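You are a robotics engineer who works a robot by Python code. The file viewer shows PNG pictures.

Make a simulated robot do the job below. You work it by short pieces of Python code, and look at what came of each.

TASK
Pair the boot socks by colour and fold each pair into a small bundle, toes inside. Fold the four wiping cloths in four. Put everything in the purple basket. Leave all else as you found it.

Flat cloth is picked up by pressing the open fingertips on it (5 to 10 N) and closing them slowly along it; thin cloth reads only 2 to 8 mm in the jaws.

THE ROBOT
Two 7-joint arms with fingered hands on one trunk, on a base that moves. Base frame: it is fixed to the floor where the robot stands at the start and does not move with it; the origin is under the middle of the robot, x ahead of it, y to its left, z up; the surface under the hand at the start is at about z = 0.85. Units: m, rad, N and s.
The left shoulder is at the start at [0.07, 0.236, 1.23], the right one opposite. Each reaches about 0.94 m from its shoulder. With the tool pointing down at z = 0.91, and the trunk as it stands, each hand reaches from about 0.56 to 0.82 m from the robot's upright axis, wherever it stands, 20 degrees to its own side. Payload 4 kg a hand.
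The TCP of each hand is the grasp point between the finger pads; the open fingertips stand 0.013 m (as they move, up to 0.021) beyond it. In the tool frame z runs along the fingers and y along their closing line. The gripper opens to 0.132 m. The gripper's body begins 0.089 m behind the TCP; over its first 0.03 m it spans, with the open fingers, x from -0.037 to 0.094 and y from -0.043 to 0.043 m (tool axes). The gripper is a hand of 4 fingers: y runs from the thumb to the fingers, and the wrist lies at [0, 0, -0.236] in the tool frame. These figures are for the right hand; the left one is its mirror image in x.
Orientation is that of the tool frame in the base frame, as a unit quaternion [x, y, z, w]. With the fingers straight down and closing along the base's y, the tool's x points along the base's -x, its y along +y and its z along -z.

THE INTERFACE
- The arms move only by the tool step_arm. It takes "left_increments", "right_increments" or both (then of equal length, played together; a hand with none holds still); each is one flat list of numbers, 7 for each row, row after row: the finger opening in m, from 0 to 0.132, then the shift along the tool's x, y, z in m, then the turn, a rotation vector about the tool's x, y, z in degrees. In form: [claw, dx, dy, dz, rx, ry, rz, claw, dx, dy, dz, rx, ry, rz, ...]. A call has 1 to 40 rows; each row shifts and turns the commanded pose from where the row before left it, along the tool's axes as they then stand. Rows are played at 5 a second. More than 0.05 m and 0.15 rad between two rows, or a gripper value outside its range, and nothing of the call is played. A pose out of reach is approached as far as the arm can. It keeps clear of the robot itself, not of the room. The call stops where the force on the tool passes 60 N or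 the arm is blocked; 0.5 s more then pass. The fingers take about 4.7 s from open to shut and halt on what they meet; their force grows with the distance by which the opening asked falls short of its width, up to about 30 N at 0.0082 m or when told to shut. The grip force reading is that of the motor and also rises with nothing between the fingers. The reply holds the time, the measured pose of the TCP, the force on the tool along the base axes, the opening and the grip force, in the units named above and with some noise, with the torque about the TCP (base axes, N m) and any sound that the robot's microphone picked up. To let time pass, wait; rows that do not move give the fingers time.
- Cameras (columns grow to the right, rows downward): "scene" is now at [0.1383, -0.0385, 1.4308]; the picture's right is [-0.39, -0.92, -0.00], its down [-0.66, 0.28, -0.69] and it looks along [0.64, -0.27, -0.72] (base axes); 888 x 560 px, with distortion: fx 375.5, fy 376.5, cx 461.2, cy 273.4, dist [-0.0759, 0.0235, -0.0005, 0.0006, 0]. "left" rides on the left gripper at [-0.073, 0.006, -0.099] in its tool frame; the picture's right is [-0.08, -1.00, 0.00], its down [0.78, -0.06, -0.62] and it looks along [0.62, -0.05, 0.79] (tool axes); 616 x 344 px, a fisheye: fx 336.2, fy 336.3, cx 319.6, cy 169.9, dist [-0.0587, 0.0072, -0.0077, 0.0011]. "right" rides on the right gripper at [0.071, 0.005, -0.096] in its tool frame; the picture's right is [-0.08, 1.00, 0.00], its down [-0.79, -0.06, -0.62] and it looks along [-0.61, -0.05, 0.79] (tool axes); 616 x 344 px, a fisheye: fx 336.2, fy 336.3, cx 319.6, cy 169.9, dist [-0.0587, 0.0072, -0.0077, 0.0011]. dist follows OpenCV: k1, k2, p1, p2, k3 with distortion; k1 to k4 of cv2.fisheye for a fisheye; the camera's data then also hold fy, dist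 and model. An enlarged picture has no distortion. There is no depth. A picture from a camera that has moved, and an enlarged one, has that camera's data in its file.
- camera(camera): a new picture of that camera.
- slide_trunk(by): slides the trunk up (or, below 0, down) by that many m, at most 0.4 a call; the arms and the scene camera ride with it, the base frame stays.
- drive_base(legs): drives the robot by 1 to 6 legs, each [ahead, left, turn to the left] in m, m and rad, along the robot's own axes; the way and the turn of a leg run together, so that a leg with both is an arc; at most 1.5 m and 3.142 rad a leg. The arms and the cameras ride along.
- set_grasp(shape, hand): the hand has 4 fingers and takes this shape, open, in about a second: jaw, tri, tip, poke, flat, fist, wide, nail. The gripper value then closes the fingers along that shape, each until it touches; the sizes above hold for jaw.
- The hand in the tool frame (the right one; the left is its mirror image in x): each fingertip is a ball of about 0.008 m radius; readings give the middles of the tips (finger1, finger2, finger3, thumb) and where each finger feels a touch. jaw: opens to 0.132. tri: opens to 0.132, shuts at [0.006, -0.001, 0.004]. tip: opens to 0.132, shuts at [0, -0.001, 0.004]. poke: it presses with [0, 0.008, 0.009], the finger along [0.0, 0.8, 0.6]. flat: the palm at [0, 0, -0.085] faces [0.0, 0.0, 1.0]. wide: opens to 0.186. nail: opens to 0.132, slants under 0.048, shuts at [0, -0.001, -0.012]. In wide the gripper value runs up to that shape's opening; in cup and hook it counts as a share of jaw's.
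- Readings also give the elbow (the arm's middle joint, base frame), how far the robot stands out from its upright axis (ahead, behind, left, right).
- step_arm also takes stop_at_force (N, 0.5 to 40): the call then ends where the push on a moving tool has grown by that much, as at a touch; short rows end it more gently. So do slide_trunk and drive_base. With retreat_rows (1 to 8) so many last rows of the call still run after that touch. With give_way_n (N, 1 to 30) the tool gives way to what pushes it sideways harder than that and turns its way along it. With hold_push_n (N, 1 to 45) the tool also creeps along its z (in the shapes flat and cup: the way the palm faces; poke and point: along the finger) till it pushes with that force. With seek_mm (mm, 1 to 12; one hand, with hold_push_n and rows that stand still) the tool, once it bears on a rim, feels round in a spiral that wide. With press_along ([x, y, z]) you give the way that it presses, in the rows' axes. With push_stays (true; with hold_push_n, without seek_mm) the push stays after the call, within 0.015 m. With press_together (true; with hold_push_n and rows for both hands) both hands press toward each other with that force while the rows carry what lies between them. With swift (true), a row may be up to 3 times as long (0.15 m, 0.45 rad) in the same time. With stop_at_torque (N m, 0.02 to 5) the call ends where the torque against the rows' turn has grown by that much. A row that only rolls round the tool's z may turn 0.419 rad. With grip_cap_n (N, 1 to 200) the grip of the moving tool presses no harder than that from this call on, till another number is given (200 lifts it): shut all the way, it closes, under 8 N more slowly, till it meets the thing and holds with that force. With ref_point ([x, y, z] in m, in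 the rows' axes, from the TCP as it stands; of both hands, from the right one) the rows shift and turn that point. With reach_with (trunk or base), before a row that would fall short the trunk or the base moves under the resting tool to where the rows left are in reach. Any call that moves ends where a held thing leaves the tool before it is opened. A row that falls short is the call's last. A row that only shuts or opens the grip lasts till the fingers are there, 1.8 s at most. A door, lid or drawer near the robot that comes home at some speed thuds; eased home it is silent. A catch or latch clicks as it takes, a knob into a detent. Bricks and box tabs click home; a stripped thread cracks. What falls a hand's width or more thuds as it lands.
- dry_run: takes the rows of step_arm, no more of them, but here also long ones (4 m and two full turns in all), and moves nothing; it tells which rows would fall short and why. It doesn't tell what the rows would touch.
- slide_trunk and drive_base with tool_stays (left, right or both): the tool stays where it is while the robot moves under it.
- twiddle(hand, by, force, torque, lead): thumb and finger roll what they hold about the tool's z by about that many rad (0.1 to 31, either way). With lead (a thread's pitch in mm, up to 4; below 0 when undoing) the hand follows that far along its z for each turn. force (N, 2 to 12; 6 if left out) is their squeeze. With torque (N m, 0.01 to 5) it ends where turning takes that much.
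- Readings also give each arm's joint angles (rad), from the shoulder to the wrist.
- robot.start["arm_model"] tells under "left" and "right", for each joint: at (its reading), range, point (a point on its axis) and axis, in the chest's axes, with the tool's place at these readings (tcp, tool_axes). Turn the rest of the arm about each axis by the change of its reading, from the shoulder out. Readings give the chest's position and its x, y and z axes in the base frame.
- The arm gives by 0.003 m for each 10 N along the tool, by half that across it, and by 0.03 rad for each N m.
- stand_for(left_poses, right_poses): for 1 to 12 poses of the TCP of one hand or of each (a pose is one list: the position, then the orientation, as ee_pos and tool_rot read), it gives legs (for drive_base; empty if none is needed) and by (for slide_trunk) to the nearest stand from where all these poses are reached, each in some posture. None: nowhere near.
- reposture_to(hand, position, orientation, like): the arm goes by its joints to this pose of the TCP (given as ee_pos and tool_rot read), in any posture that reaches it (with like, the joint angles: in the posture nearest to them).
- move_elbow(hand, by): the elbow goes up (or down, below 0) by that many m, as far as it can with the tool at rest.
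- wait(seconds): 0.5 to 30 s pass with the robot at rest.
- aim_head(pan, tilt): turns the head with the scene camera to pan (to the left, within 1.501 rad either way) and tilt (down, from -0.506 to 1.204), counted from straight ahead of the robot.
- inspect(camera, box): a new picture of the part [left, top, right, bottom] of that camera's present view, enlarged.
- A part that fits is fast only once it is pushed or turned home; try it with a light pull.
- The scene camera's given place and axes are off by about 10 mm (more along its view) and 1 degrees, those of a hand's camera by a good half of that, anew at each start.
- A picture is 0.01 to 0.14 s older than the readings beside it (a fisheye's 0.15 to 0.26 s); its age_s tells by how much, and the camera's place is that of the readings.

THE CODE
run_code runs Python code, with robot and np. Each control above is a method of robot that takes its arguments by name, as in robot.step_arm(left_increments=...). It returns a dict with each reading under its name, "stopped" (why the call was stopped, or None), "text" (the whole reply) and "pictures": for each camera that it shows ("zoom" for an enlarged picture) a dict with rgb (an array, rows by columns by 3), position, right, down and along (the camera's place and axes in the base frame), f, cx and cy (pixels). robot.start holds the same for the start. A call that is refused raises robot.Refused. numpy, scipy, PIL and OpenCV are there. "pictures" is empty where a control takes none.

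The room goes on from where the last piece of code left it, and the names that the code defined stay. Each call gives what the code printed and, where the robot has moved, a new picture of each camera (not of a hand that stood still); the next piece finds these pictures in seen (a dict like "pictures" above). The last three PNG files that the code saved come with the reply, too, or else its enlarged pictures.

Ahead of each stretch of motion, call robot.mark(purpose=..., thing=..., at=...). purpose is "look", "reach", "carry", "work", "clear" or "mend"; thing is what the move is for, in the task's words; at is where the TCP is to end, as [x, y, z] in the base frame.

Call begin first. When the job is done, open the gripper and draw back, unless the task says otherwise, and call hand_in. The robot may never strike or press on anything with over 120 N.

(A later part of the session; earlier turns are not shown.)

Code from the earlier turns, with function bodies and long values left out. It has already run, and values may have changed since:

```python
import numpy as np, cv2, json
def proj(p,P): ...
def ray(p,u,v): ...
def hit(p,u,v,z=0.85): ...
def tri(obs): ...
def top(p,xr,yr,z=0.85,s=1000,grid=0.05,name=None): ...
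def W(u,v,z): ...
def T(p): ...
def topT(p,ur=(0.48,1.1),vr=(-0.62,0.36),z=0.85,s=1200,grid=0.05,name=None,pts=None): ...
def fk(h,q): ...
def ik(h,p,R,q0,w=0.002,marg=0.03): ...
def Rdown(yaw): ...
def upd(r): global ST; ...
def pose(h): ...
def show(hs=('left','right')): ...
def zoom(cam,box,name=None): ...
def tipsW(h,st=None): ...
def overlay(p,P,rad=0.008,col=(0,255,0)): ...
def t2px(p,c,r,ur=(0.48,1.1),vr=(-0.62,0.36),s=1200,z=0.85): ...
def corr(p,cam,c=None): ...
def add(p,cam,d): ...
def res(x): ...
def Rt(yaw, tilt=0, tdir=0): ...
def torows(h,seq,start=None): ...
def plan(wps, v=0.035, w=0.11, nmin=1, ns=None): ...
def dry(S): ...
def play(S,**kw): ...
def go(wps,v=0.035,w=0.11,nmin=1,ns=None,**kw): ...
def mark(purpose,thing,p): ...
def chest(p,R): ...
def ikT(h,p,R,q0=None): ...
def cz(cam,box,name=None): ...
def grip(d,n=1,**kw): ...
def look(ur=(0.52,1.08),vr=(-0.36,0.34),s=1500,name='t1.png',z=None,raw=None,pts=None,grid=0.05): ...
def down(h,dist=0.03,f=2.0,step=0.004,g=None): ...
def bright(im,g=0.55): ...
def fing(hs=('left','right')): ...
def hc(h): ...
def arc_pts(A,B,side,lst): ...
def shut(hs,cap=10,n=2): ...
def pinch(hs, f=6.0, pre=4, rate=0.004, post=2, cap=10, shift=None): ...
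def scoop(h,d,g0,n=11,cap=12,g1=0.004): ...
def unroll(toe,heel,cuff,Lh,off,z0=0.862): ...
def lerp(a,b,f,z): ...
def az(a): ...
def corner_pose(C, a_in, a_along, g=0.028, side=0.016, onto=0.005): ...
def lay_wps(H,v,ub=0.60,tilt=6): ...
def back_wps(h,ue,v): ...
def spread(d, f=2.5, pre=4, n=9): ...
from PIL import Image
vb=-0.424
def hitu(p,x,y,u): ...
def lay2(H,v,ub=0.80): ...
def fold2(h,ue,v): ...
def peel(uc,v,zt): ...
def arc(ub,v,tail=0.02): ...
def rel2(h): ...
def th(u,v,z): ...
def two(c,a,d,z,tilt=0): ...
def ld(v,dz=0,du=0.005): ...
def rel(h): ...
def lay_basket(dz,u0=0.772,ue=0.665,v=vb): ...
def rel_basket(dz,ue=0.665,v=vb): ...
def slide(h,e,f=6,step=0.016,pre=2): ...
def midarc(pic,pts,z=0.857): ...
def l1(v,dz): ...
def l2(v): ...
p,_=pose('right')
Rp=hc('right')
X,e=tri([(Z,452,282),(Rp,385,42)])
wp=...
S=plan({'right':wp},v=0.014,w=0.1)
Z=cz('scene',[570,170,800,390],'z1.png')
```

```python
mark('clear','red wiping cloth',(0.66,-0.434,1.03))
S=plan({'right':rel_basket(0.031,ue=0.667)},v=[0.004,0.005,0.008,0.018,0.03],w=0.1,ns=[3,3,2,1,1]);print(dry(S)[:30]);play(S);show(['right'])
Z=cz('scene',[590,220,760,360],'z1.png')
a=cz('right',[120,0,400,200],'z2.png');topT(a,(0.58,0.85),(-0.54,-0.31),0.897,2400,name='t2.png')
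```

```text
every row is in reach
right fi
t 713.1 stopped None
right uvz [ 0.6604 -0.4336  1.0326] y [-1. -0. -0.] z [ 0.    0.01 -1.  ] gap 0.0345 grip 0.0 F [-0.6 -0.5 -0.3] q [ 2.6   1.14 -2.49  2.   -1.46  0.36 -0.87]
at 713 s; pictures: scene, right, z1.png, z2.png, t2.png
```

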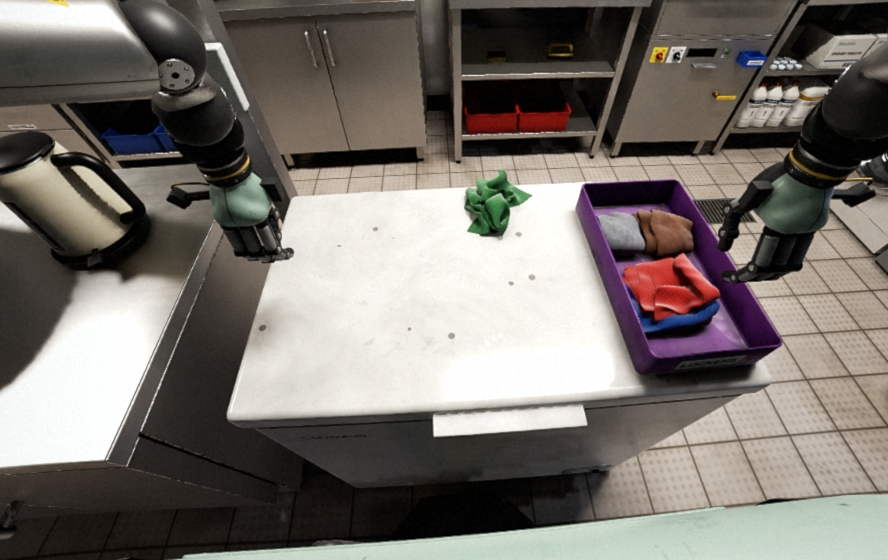

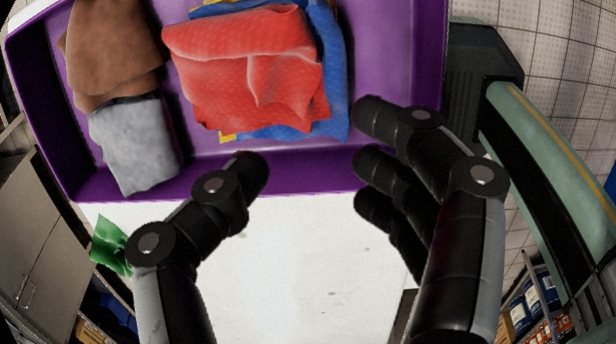

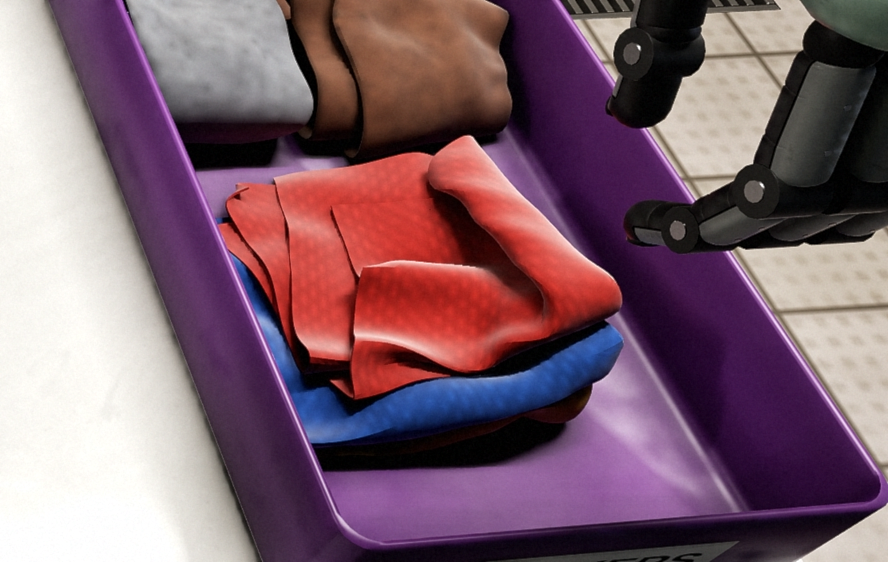

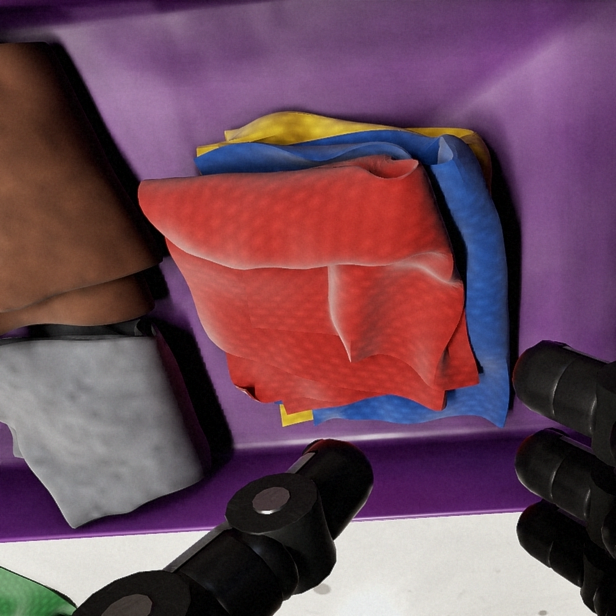

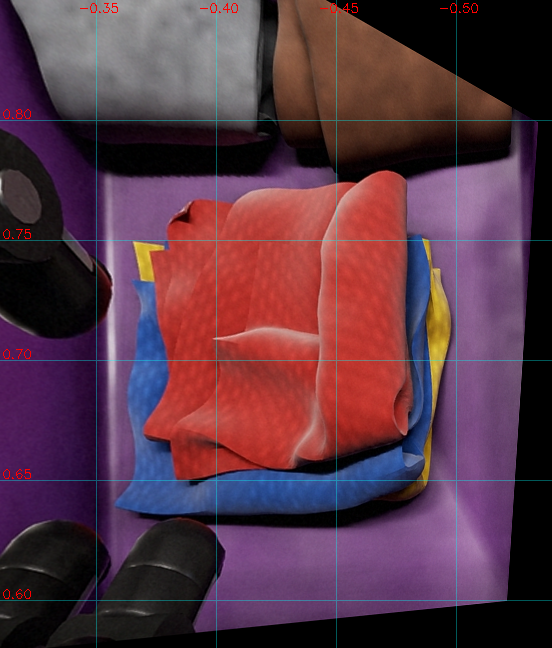

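```python
for n,s_,r_ in [('roll tip',(468,137),(139,185)),('pleat tip',(360,268),(351,360)),('top corner',(331,207),(243,325)),('spine left',(354,398),(445,408)),('roll near',(620,295),(416,162)),('curl',(228,200),(245,398)),('pleat/roll',(490,266),(331,267))]:
    X,e=tri([(Z,*s_),(a,*r_)]);print(n,T(X).round(3),round(e[0],4))
b=cz('right',[150,0,340,150],None);Image.fromarray(b['rgb']).save('z2.png')
c=cz('scene',[615,245,725,330],'z1.png')
```

```text
roll tip [ 0.778 -0.477  0.895] 0.0006
pleat tip [ 0.71  -0.397  0.892] 0.0002
top corner [ 0.761 -0.41   0.873] 0.0026
spine left [ 0.658 -0.37   0.887] 0.0108
roll near [ 0.669 -0.482  0.921] 0.0009
curl [ 0.775 -0.367  0.866] 0.0032
pleat/roll [ 0.703 -0.446  0.904] 0.0044
at 713 s; pictures: z2.png, z1.png
```

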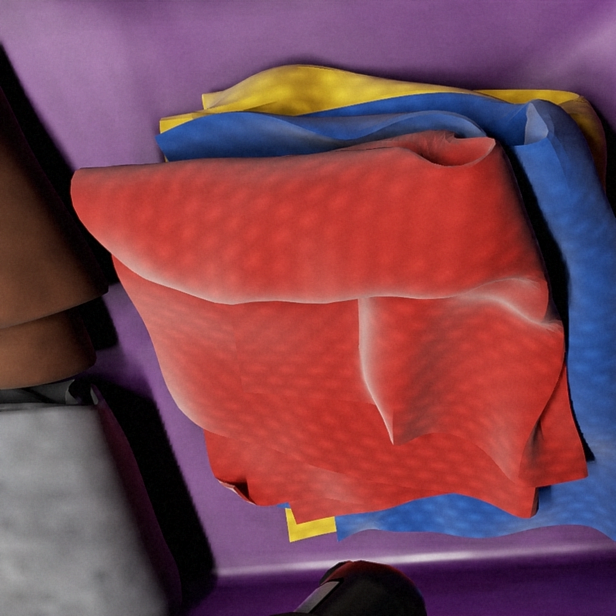

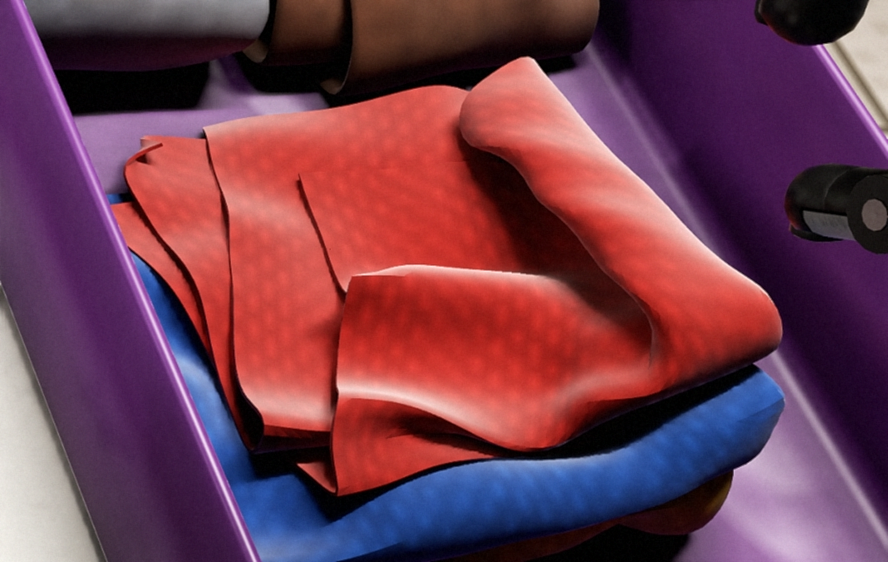

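```python
Rq=Rt(180,14,180)
mark('mend','red wiping cloth',(0.706,-0.41,0.899))
S=plan({'right':[((0.708,-0.412,0.94),Rq,0.032),((0.708,-0.410,0.899),Rq,0.032)]},v=[0.03,0.01],w=0.1);print(dry(S)[:30]);play(S);show(['right'])
a=cz('right',[190,40,440,280],'z2.png')
c=cz('scene',[615,235,725,330],'z1.png')
```

```text
every row is in reach
right fi
t 715.0 stopped None
right uvz [ 0.7075 -0.411   0.8976] y [-0.97  0.01  0.24] z [-0.24 -0.01 -0.97] gap 0.0318 grip 0.1 F [-0.3  0.2 -0.2] q [ 2.04  0.82 -2.42  1.61 -1.26  0.44 -0.9 ]
at 715 s; pictures: scene, right, z2.png, z1.png
```

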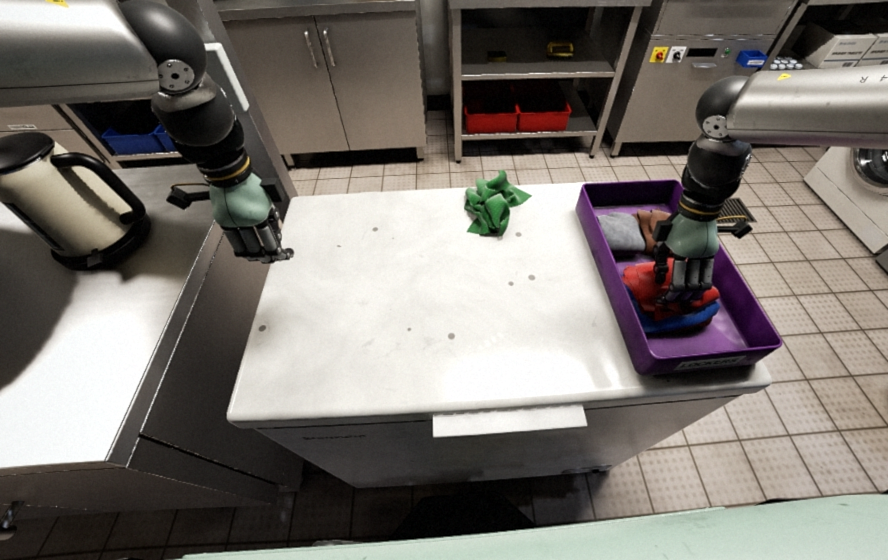

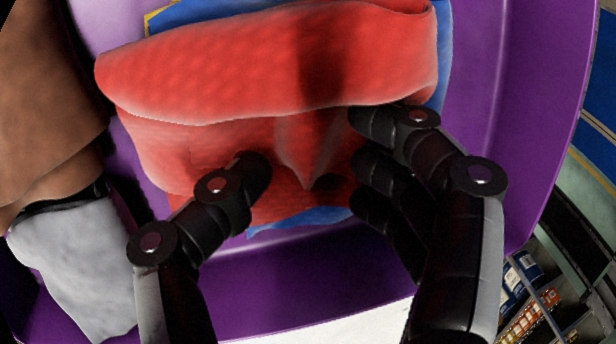

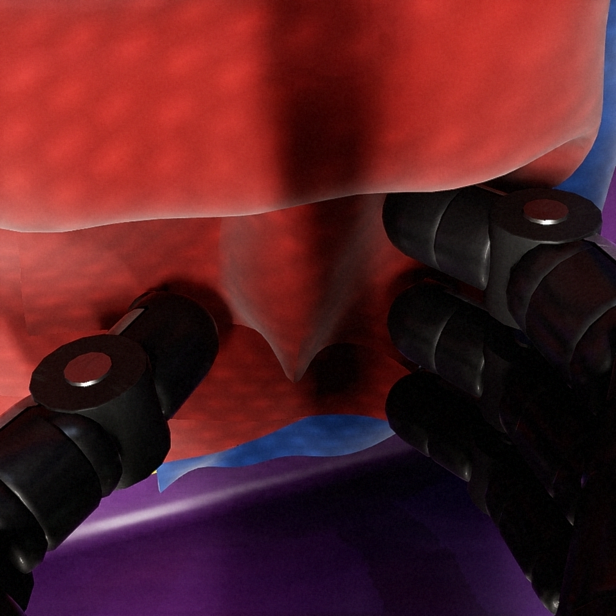

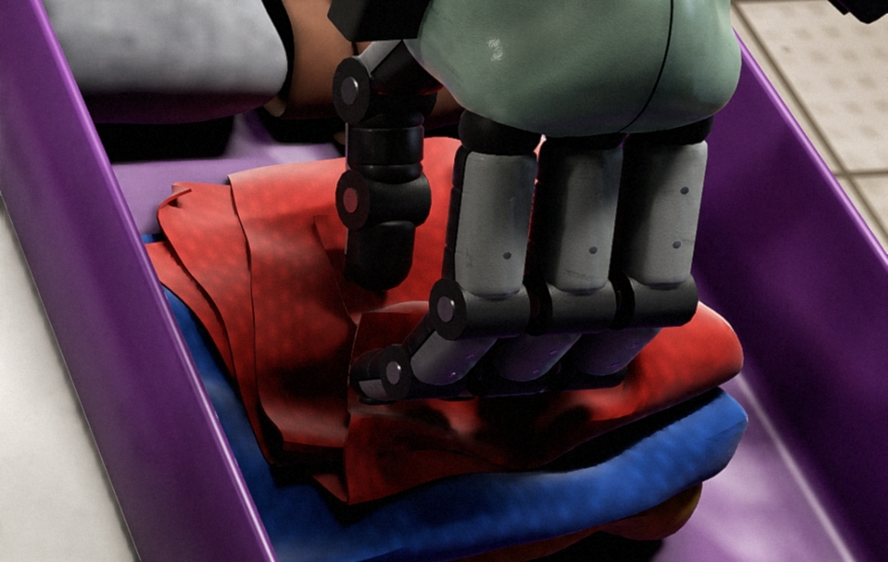

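```python
Rq=Rt(180,8,180)
go({'right':[((0.7075,-0.411,0.892),Rq,0.032)]},v=0.004)
scoop('right',(0,0,0),0.032,n=7,cap=10);show(['right']);fing(['right'])
go({'right':[((0.708,-0.411,0.912),None,0),((0.715,-0.415,0.99),Rt(180),0)]},v=[0.008,0.018]);show(['right'])
c=cz('scene',[590,170,790,360],'z1.png')
```

```text
t 718.9 stopped None
right uvz [ 0.7076 -0.4112  0.8919] y [-0.99 -0.    0.14] z [-0.14 -0.   -0.99] gap 0.0048 grip 10.0 F [-0.1  0.2  0. ] q [ 2.03  0.93 -2.35  1.71 -1.24  0.3  -0.87]
right tips [[23.6, 6.8, 3.2], [0.4, 12.2, 5.3], [-23.7, 5.9, 3.8], [0.5, -7.0, 1.2]] gap 0.0048 grip 10.0
t 721.2 stopped None
right uvz [ 0.715  -0.4156  0.9904] y [-1. -0.  0.] z [-0.  0. -1.] gap 0.0006 grip 10.1 F [-0.   0.1 -0.2] q [ 2.26  1.05 -2.27  1.84 -1.4   0.29 -0.86]
at 722 s; pictures: scene, right, z1.png
```

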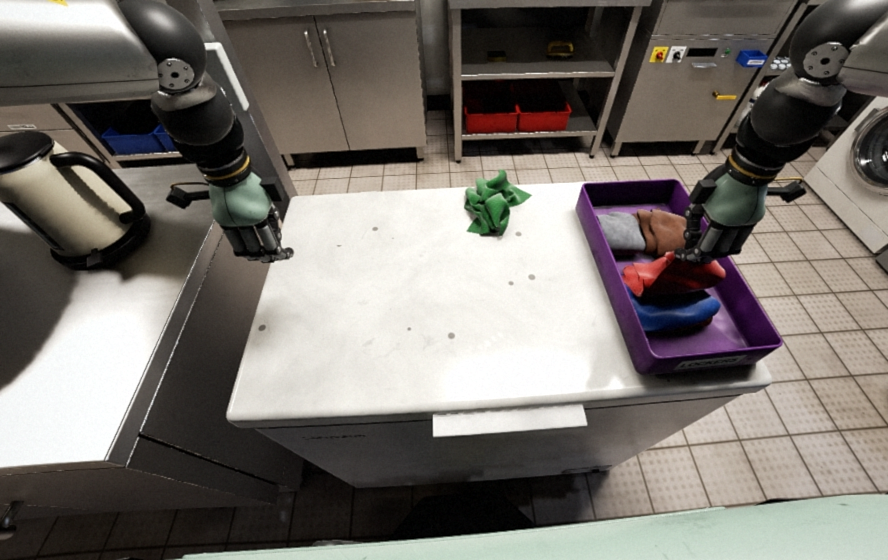

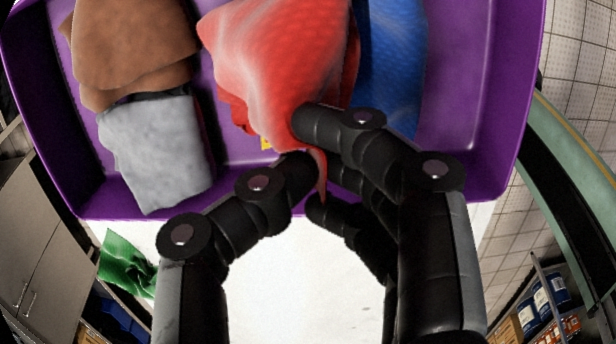

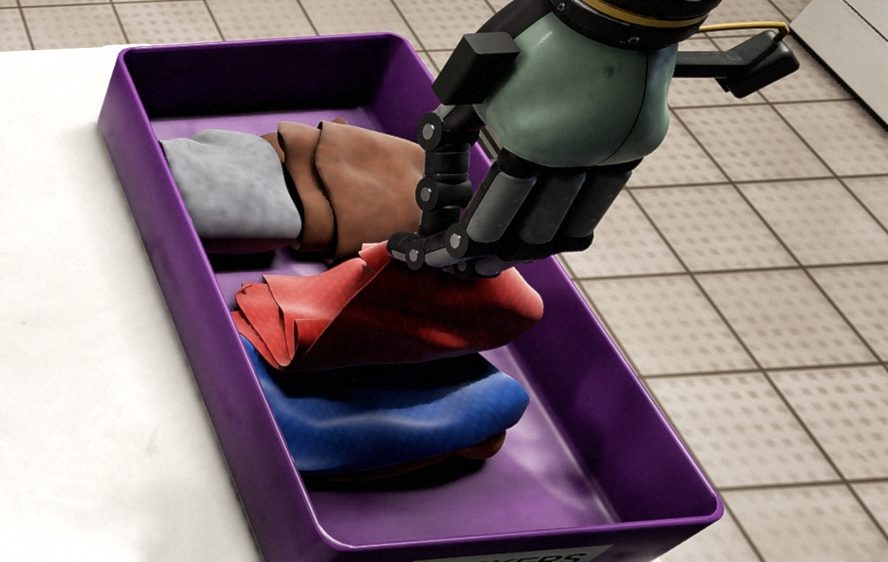

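```python
S=plan({'right':[((0.73,-0.415,1.12),Rt(180,6,0),0),((0.745,-0.39,1.21),Rt(180,14,0),0),((0.77,-0.27,1.24),Rt(180,18,0),0),((0.78,-0.15,1.21),Rt(180,18,0),0)]},v=[0.024,0.026,0.028,0.022],w=0.1)
print(dry(S)[:200])
if 'every row' in dry(S):
    play(S);show(['right'])
    c=cz('scene',[400,60,800,380],'z1.png')
```

```text
every row is in reach
right fingertips at the last pose, as now bent (base frame): [[0.671, -0.429, 1.206], [0.672, -0.405, 1.2], [0.687, -0.386, 1.206], [0.687, -0.411, 1.21]]
t 727.1 stopped None
right uvz [ 0.7802 -0.1505  1.2101] y [-0.95  0.   -0.31] z [ 0.31  0.01 -0.95] gap 0.0006 grip 9.5 F [-0.3 -0.  -0.2] q [ 2.54  0.43 -2.06  1.76 -1.27  0.54 -0.3 ]
at 728 s; pictures: scene, right, z1.png
```

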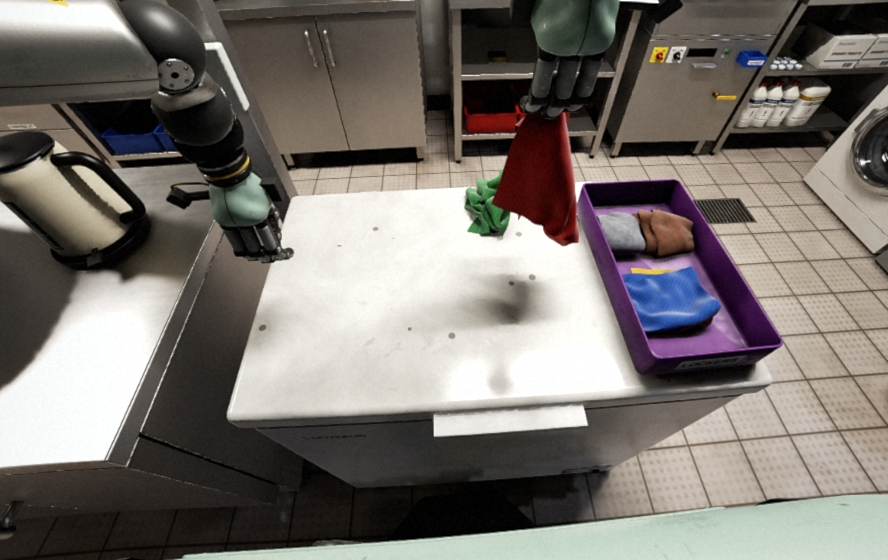

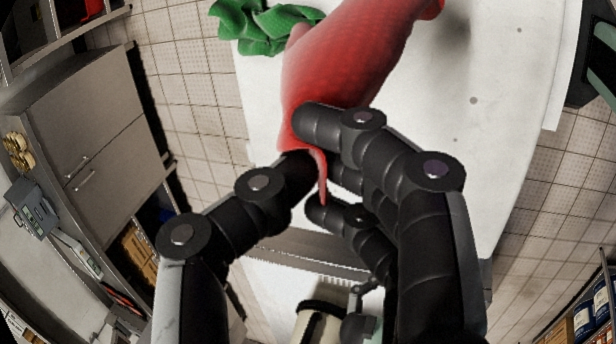

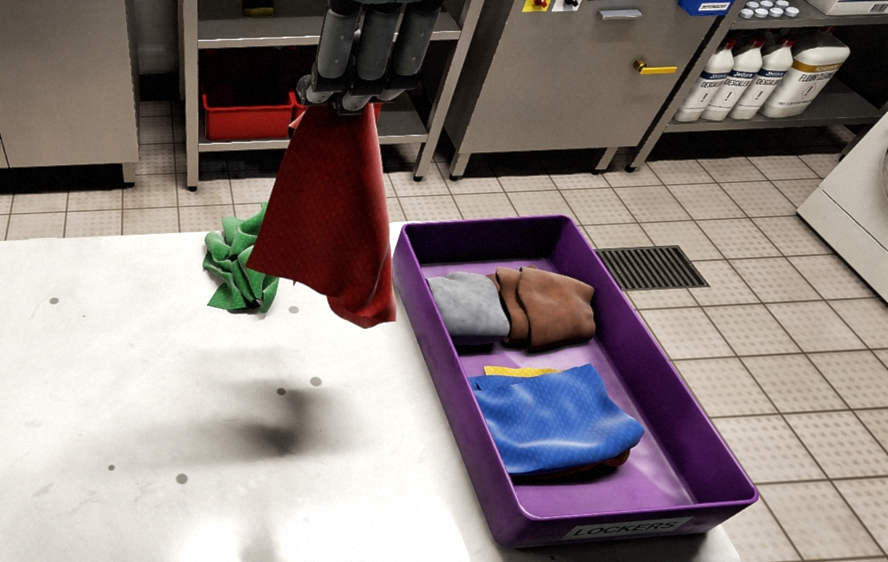

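```python
wp=[((0.83,0.0,1.205),Rt(200,22,25),0),((0.865,0.105,1.175),Rt(218,24,38),0),((0.85,0.095,1.13),Rt(220,22,40),0),((0.775,0.025,1.03),Rt(220,20,40),0),((0.70,-0.04,0.945),Rt(220,20,40),0),((0.64,-0.095,0.895),Rt(220,22,40),0)]
S=plan({'right':wp,'left':[((0.73,0.33,1.0),None,0.0),((0.72,0.36,1.0),None,None)]+[(None,None,None)]*4},v=[0.028,0.022,0.016,0.022,0.022,0.018],w=0.1)
print(len(S['right']),dry(S)[:200])
if 'every row' in dry(S):
    mark('mend','red wiping cloth',(0.64,-0.095,0.895))
    play(S);show(['right'])
    Z=look(ur=(0.58,1.0),vr=(-0.2,0.28),s=1700,raw='z1.png',z=0.856)
```

```text
32 every row is in reach
left fingertips at the last pose, as now bent (base frame): [[0.804, 0.114, 0.995], [0.791, 0.094, 0.994], [0.788, 0.071, 0.996], [0.805, 0.089, 0.997]]
right fingertips at the l
t 736.1 stopped None
right uvz [ 0.6397 -0.0957  0.894 ] y [-0.71 -0.6  -0.37] z [ 0.29  0.23 -0.93] gap 0.0006 grip 10.2 F [ 0.  -0.3 -0.4] q [ 1.96  0.52 -2.2   2.38 -0.85 -0.38 -0.57]
at 736 s; pictures: scene, right, left, z1.png, t1.png
```

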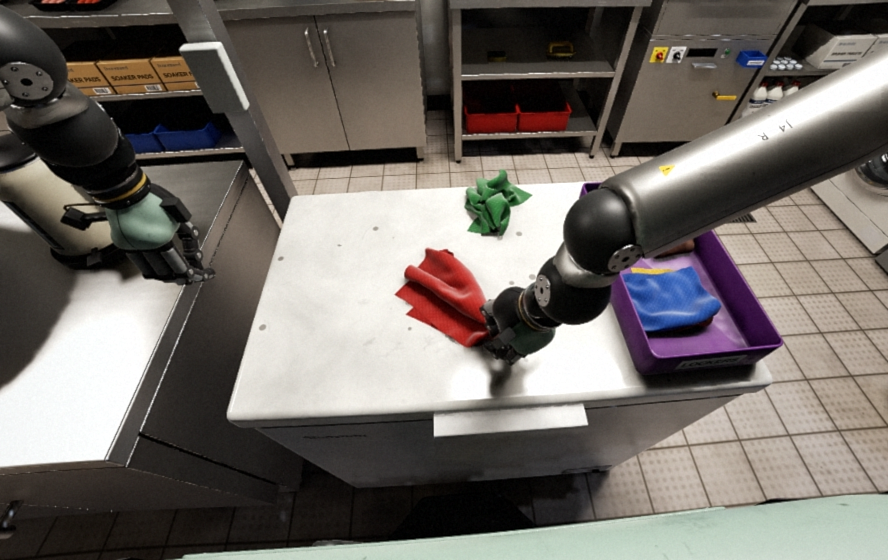

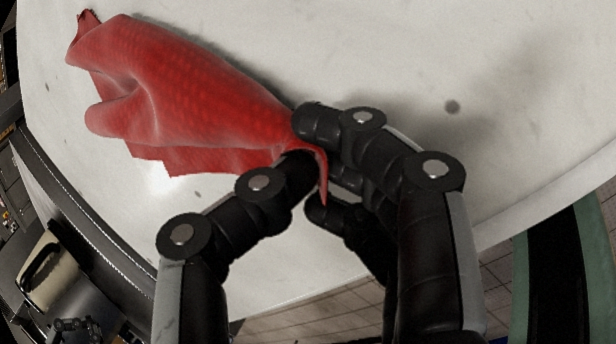

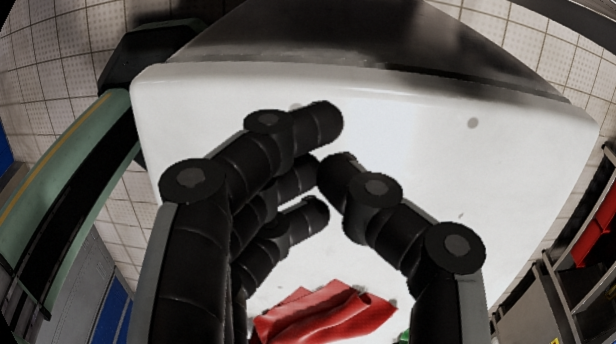

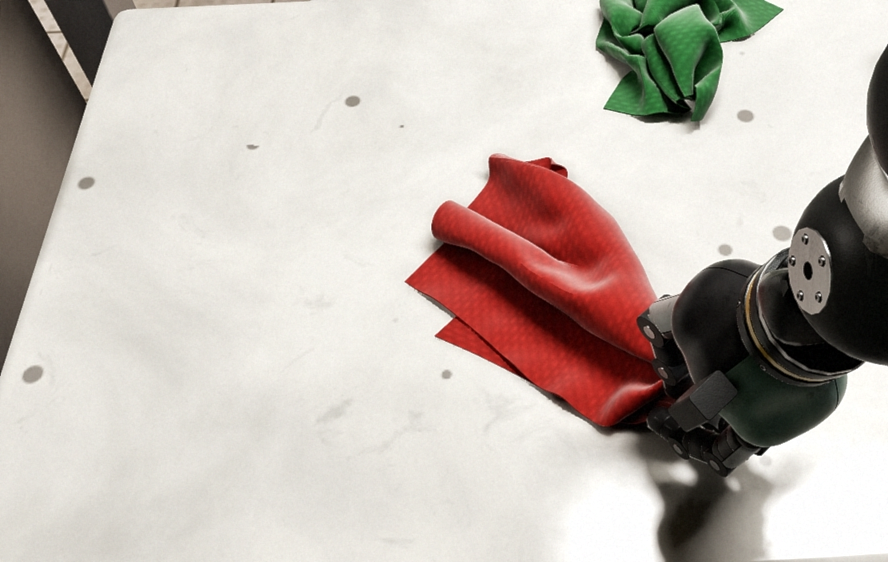

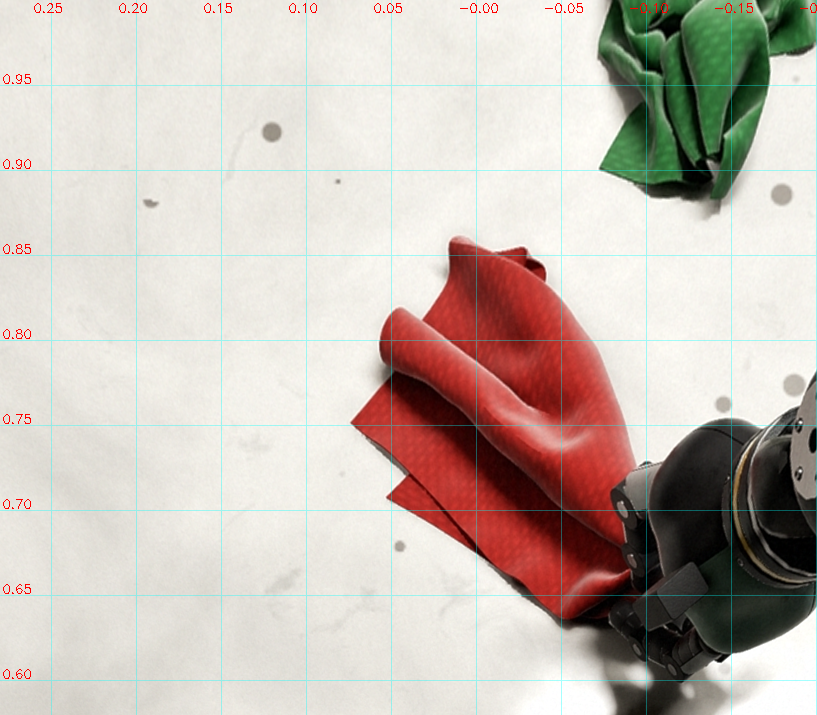

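```python
D=np.array([0.753,0.074,0]);g=0.021
P=D+0.016*az(-43)+(0.004+g/2+0.009)*az(226);print(P)
RL=Rt(226,3,226)
S=plan({'left':[((0.74,0.15,0.95),Rt(215),g),((P[0],P[1],0.90),RL,g),((P[0],P[1],0.874),RL,g)]},v=[0.035,0.025,0.008],w=0.11)
print(dry(S)[:100])
if 'every row' in dry(S):
    mark('mend','red wiping cloth',(P[0],P[1],0.867))
    play(S);show(['left'])
    b=cz('left',[220,60,440,260],'z1.png')
```

```text
[0.74837719 0.04618354 0.        ]
every row is in reach
left fingertips at the last pose, as now bent (base frame): [[0.707, -0.195, 0
t 739.6 stopped None
left uvz [0.7489 0.0451 0.8741] y [-0.69 -0.72  0.06] z [-0.04 -0.04 -1.  ] gap 0.0213 grip 0.0 F [-0.4 -0.   0.4] q [ 1.8   0.29 -2.04  1.63 -1.12  0.24  0.56]
at 740 s; pictures: scene, left, z1.png
```

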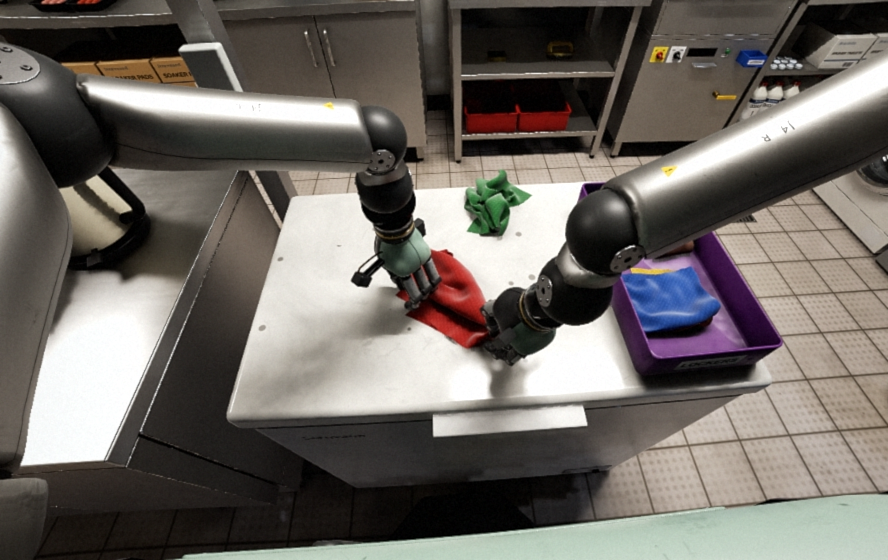

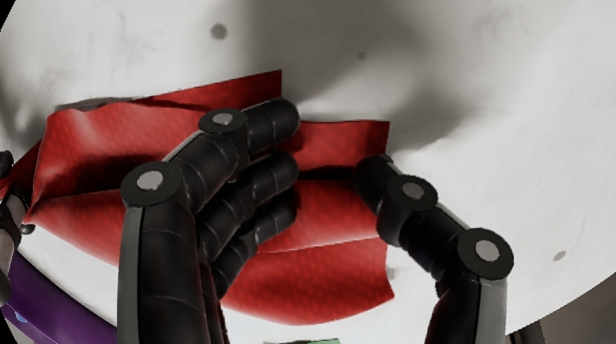

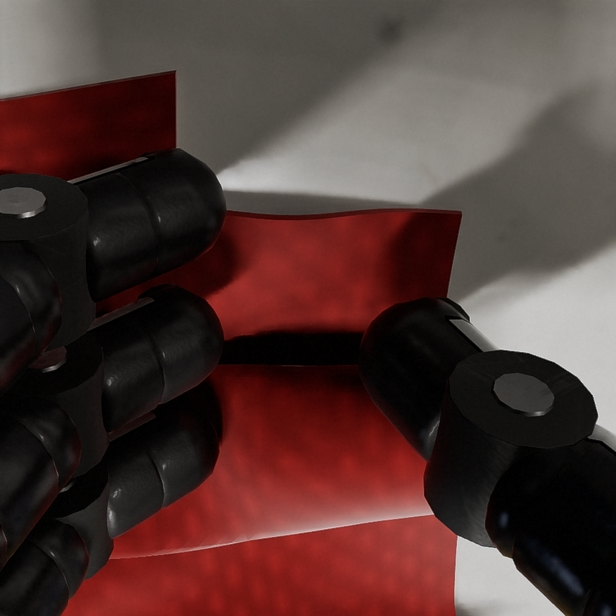

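```python
pinch(['left'],f=6,pre=4,cap=10,shift={'left':1});show(['left']);fing(['left'])
pl,_=pose('left')
go({'left':[(pl+[0,0,0.022],None,0),(pl+[0.01,0.015,0.06],None,0)]},v=[0.008,0.016]);show(['left'])
b=cz('scene',[360,200,560,380],'z1.png')
```

```text
t 742.7 stopped None
left uvz [0.7435 0.0377 0.8661] y [-0.69 -0.72  0.06] z [-0.04 -0.04 -1.  ] gap 0.0075 grip 10.1 F [-0.2 -0.2  7.6] q [ 1.78  0.28 -2.04  1.63 -1.11  0.22  0.58]
left tips [[-23.2, 7.2, 3.6], [0.2, 9.7, 4.2], [22.7, 7.3, 3.2], [-0.3, -7.5, 0.0]] gap 0.0075 grip 10.1
STOP stopped in row 4 (left hand): the held thing left the tool; the commanded pose is now the measured one
left off by [-0.0096 -0.0128 -0.0345] 0.007
t 743.9 stopped stopped in row 4 (left hand): the held thing left the tool; the commanded pose is now the measured one
left uvz [0.7439 0.0399 0.8916] y [-0.69 -0.72  0.05] z [-0.03 -0.04 -1.  ] gap 0.0 grip 3.8 F [ 0.1 -0.3  0.7] q [ 1.82  0.29 -2.01  1.65 -1.15  0.25  0.58]
at 744 s; pictures: scene, left, z1.png
```

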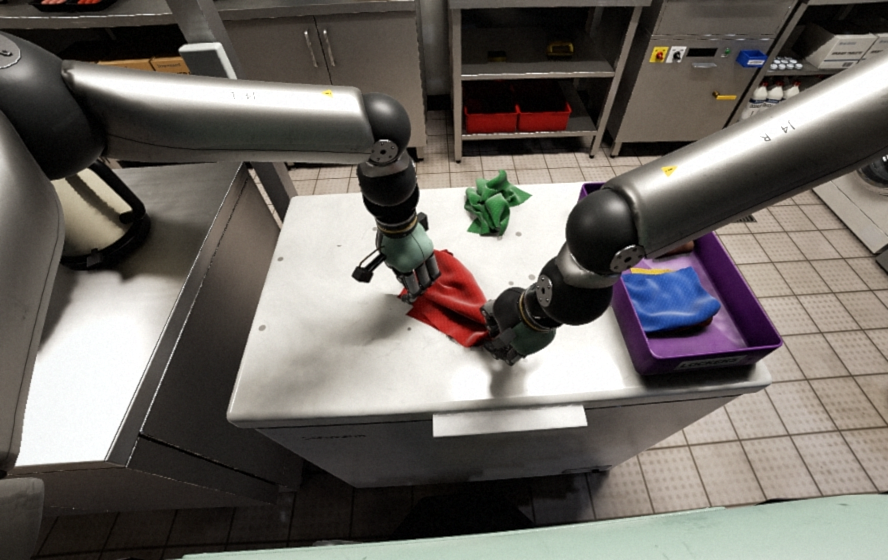

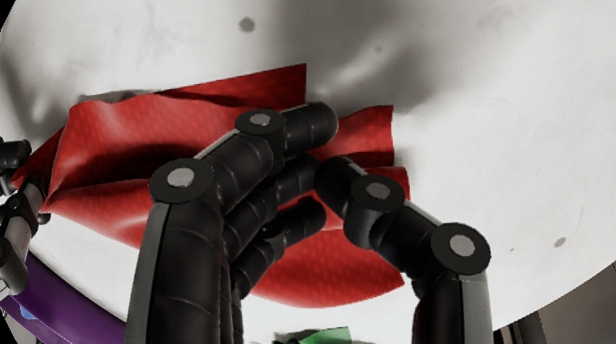

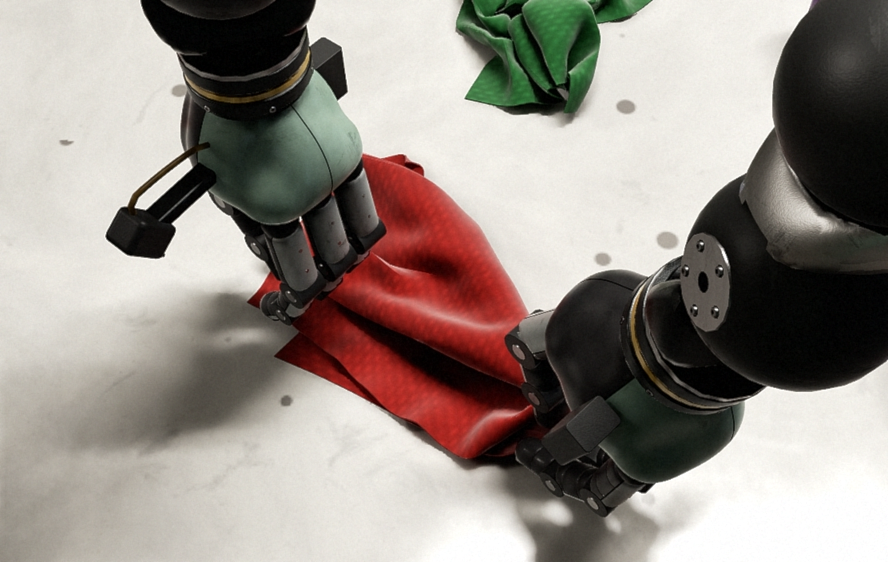

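```python
Lp=hc('left');D=T(hit(Lp,392,106,0.858));B=T(hit(Lp,306,64,0.856));print(D.round(3),B.round(3));D[2]=0
g=0.03;P=D+0.017*az(-43)+(0.005+g/2+0.009)*az(226);print(P)
go({'left':[((P[0],P[1],0.888),RL,g),((P[0],P[1],0.873),RL,g)]},v=0.006,ns=[5,2])
pinch(['left'],f=6,pre=4,cap=10,shift={'left':1});show(['left']);fing(['left'])
pl,_=pose('left')
go({'left':[(pl+[0,0,0.022],None,0),(pl+[0.006,0.010,0.055],None,0)]},v=[0.007,0.014]);show(['left'])
b=cz('scene',[360,200,560,380],'z1.png')
```

```text
[0.751 0.071 0.858] [0.712 0.053 0.856]
[0.74323452 0.03901283 0.        ]
t 749.6 stopped None
left uvz [0.7343 0.0292 0.8663] y [-0.69 -0.72  0.05] z [-0.03 -0.04 -1.  ] gap 0.0108 grip 10.0 F [0.5 0.2 5.9] q [ 1.77  0.27 -2.02  1.66 -1.13  0.19  0.61]
left tips [[-23.4, 7.8, 3.1], [0.3, 11.3, 3.6], [22.9, 8.9, 3.3], [0.0, -8.0, 0.2]] gap 0.0108 grip 10.0
t 752.0 stopped None
left uvz [0.7403 0.0401 0.9185] y [-0.69 -0.72  0.05] z [-0.03 -0.04 -1.  ] gap 0.0078 grip 9.8 F [-0.2 -0.4  0.5] q [ 1.85  0.31 -1.97  1.68 -1.2   0.27  0.59]
at 752 s; pictures: scene, left, z1.png
```

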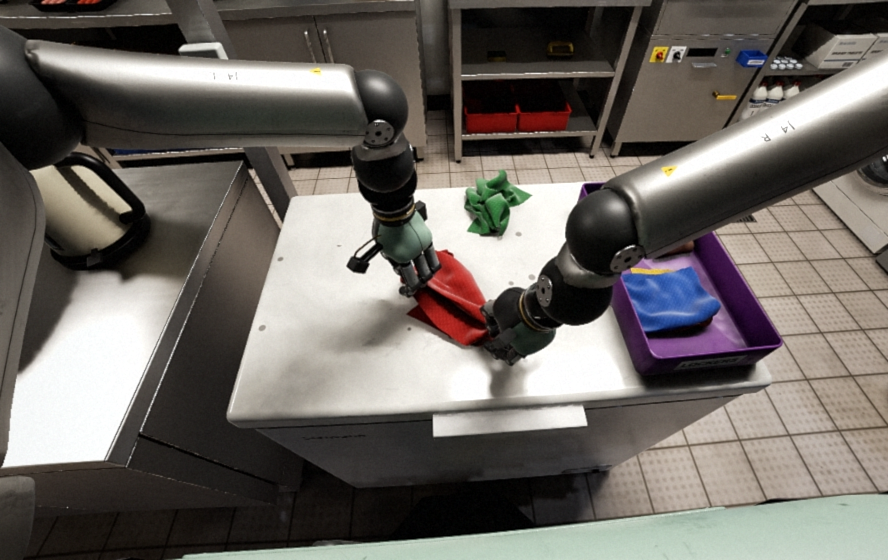

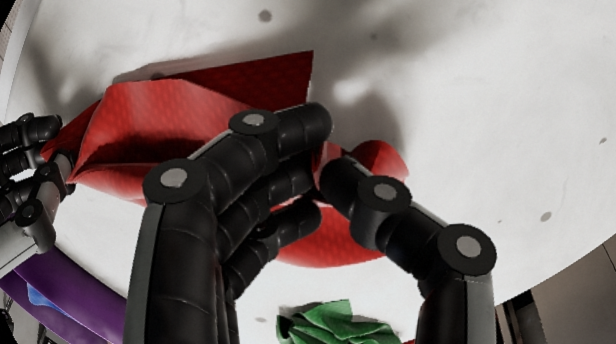

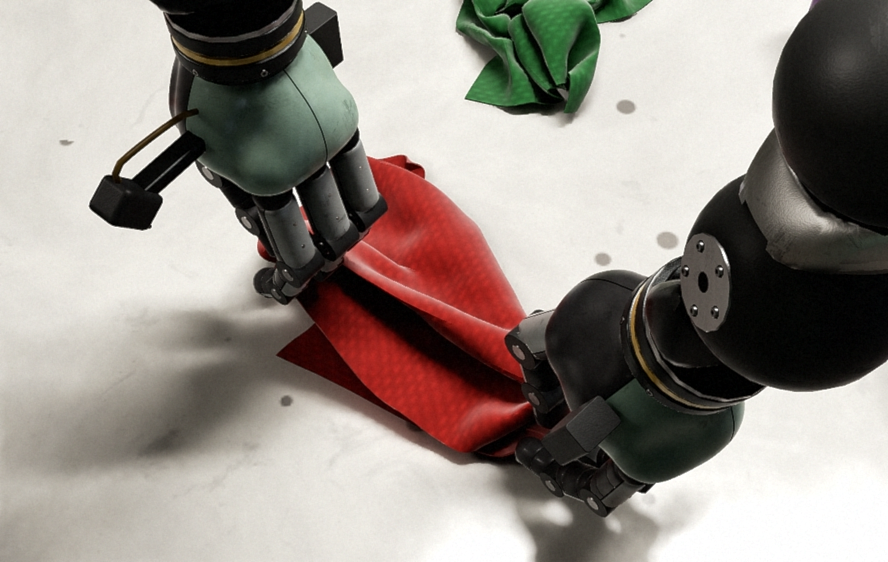

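```python
S=plan({'right':[((0.67,-0.085,0.97),Rt(240,16,30),0),((0.74,-0.07,1.07),Rt(265,14,15),0),((0.815,-0.055,1.125),Rt(285,14,0),0)],
        'left':[((0.765,0.07,0.99),Rt(236,4,0),0),((0.80,0.11,1.08),Rt(250,9,0),0),((0.845,0.135,1.14),Rt(260,14,0),0)]},v=0.022,w=0.11)
print(len(S['left']),dry(S)[:200])
if 'every row' in dry(S):
    play(S);show()
    Z=cz('scene',[300,90,560,330],'z1.png')
```

```text
14 every row is in reach
left fingertips at the last pose, as now bent (base frame): [[0.819, -0.157, 1.132], [0.836, -0.173, 1.136], [0.857, -0.181, 1.143], [0.844, -0.157, 1.14]]
right fingertips at th
t 755.4 stopped None
left uvz [0.8447 0.1358 1.1406] y [-0.17 -0.98 -0.04] z [ 0.24 -0.   -0.97] gap 0.0042 grip 9.3 F [-0.2 -0.4  0.4] q [ 2.31  0.4  -2.09  1.53 -1.27  0.47  0.9 ]
right uvz [ 0.8147 -0.0551  1.1252] y [ 0.25 -0.97  0.07] z [ 0.25 -0.   -0.97] gap 0.0003 grip 10.0 F [ 0.  -0.1 -0.6] q [ 2.4   0.13 -2.17  1.59 -1.05  0.56 -1.97]
at 756 s; pictures: scene, right, left, z1.png
```

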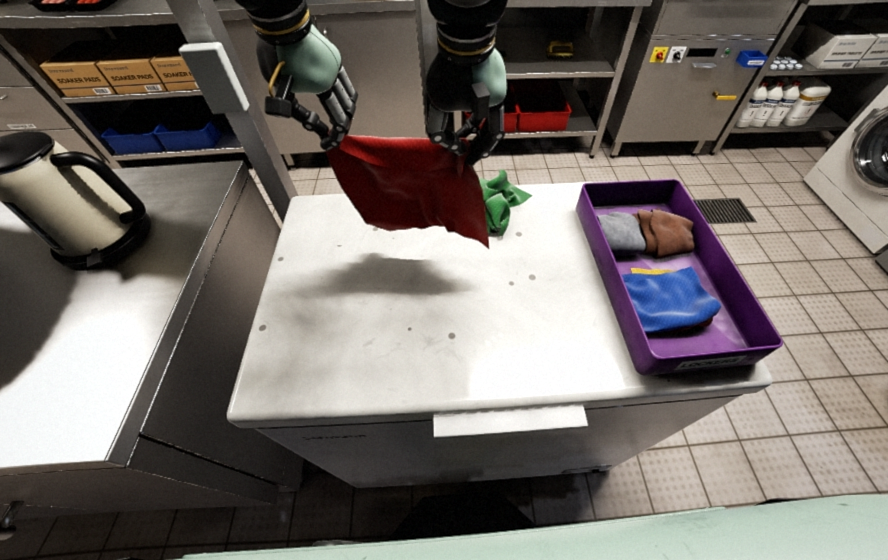

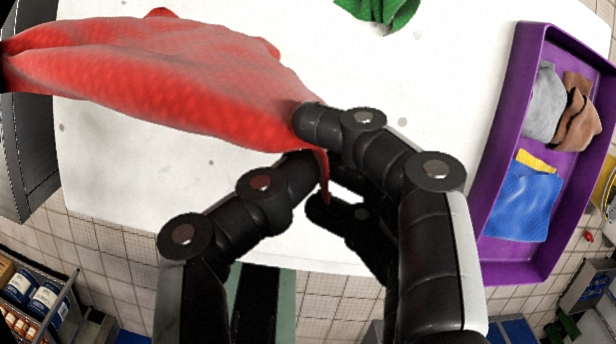

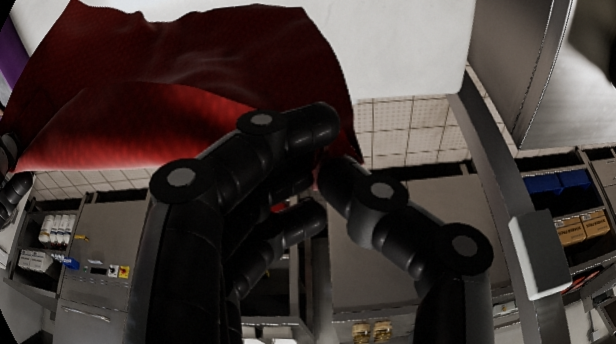

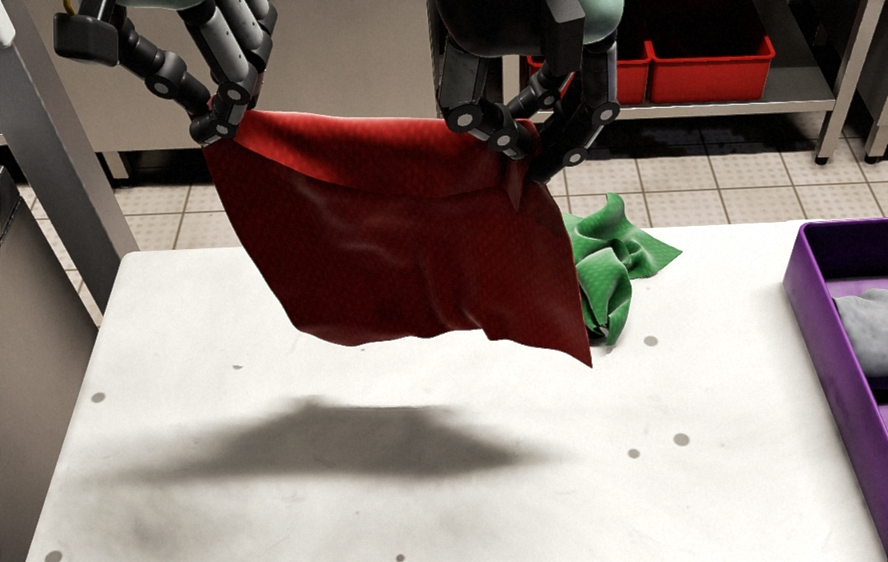

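```python
wr=[((0.72,-0.05,1.125),Rt(288,14,0),0),((0.635,-0.045,1.11),Rt(288,14,0),0),((0.635,-0.045,1.07),Rt(288,13,0),0),((0.70,-0.045,1.005),Rt(288,8,0),0),((0.775,-0.045,0.935),Rt(288,3,0),0),((0.825,-0.045,0.888),Rt(288,0,0),0)]
wl=[((0.74,0.143,1.145),Rt(264,14,0),0),((0.645,0.15,1.135),Rt(266,14,0),0),((0.645,0.15,1.095),Rt(266,13,0),0),((0.715,0.15,1.025),Rt(266,8,0),0),((0.80,0.148,0.945),Rt(264,3,0),0),((0.86,0.146,0.888),Rt(262,0,0),0)]
S=plan({'right':wr,'left':wl},v=[0.026,0.02,0.014,0.02,0.02,0.018],w=0.1)
print(len(S['left']),dry(S)[:200])
if 'every row' in dry(S):
    play(S);show()
    Z=look(ur=(0.56,0.94),vr=(-0.16,0.26),s=1800,raw='z1.png',z=0.856)
```

```text
28 every row is in reach
left fingertips at the last pose, as now bent (base frame): [[0.836, -0.151, 0.885], [0.853, -0.168, 0.883], [0.876, -0.174, 0.885], [0.861, -0.153, 0.887]]
right fingertips at t
t 763.4 stopped None
left uvz [0.8601 0.1461 0.8874] y [-0.14 -0.99 -0.  ] z [ 0.  0. -1.] gap 0.0042 grip 10.0 F [-0.1 -0.3  0.4] q [ 1.82  0.28 -2.2   1.24 -1.12  0.39  0.82]
right uvz [ 0.8228 -0.0437  0.8882] y [ 0.31 -0.95 -0.01] z [-0.    0.01 -1.  ] gap 0.0003 grip 9.7 F [-0.1  0.2 -0.3] q [ 1.88  0.02 -2.25  1.29 -0.98  0.48 -2.14]
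at 763 s; pictures: scene, right, left, z1.png, t1.png
```

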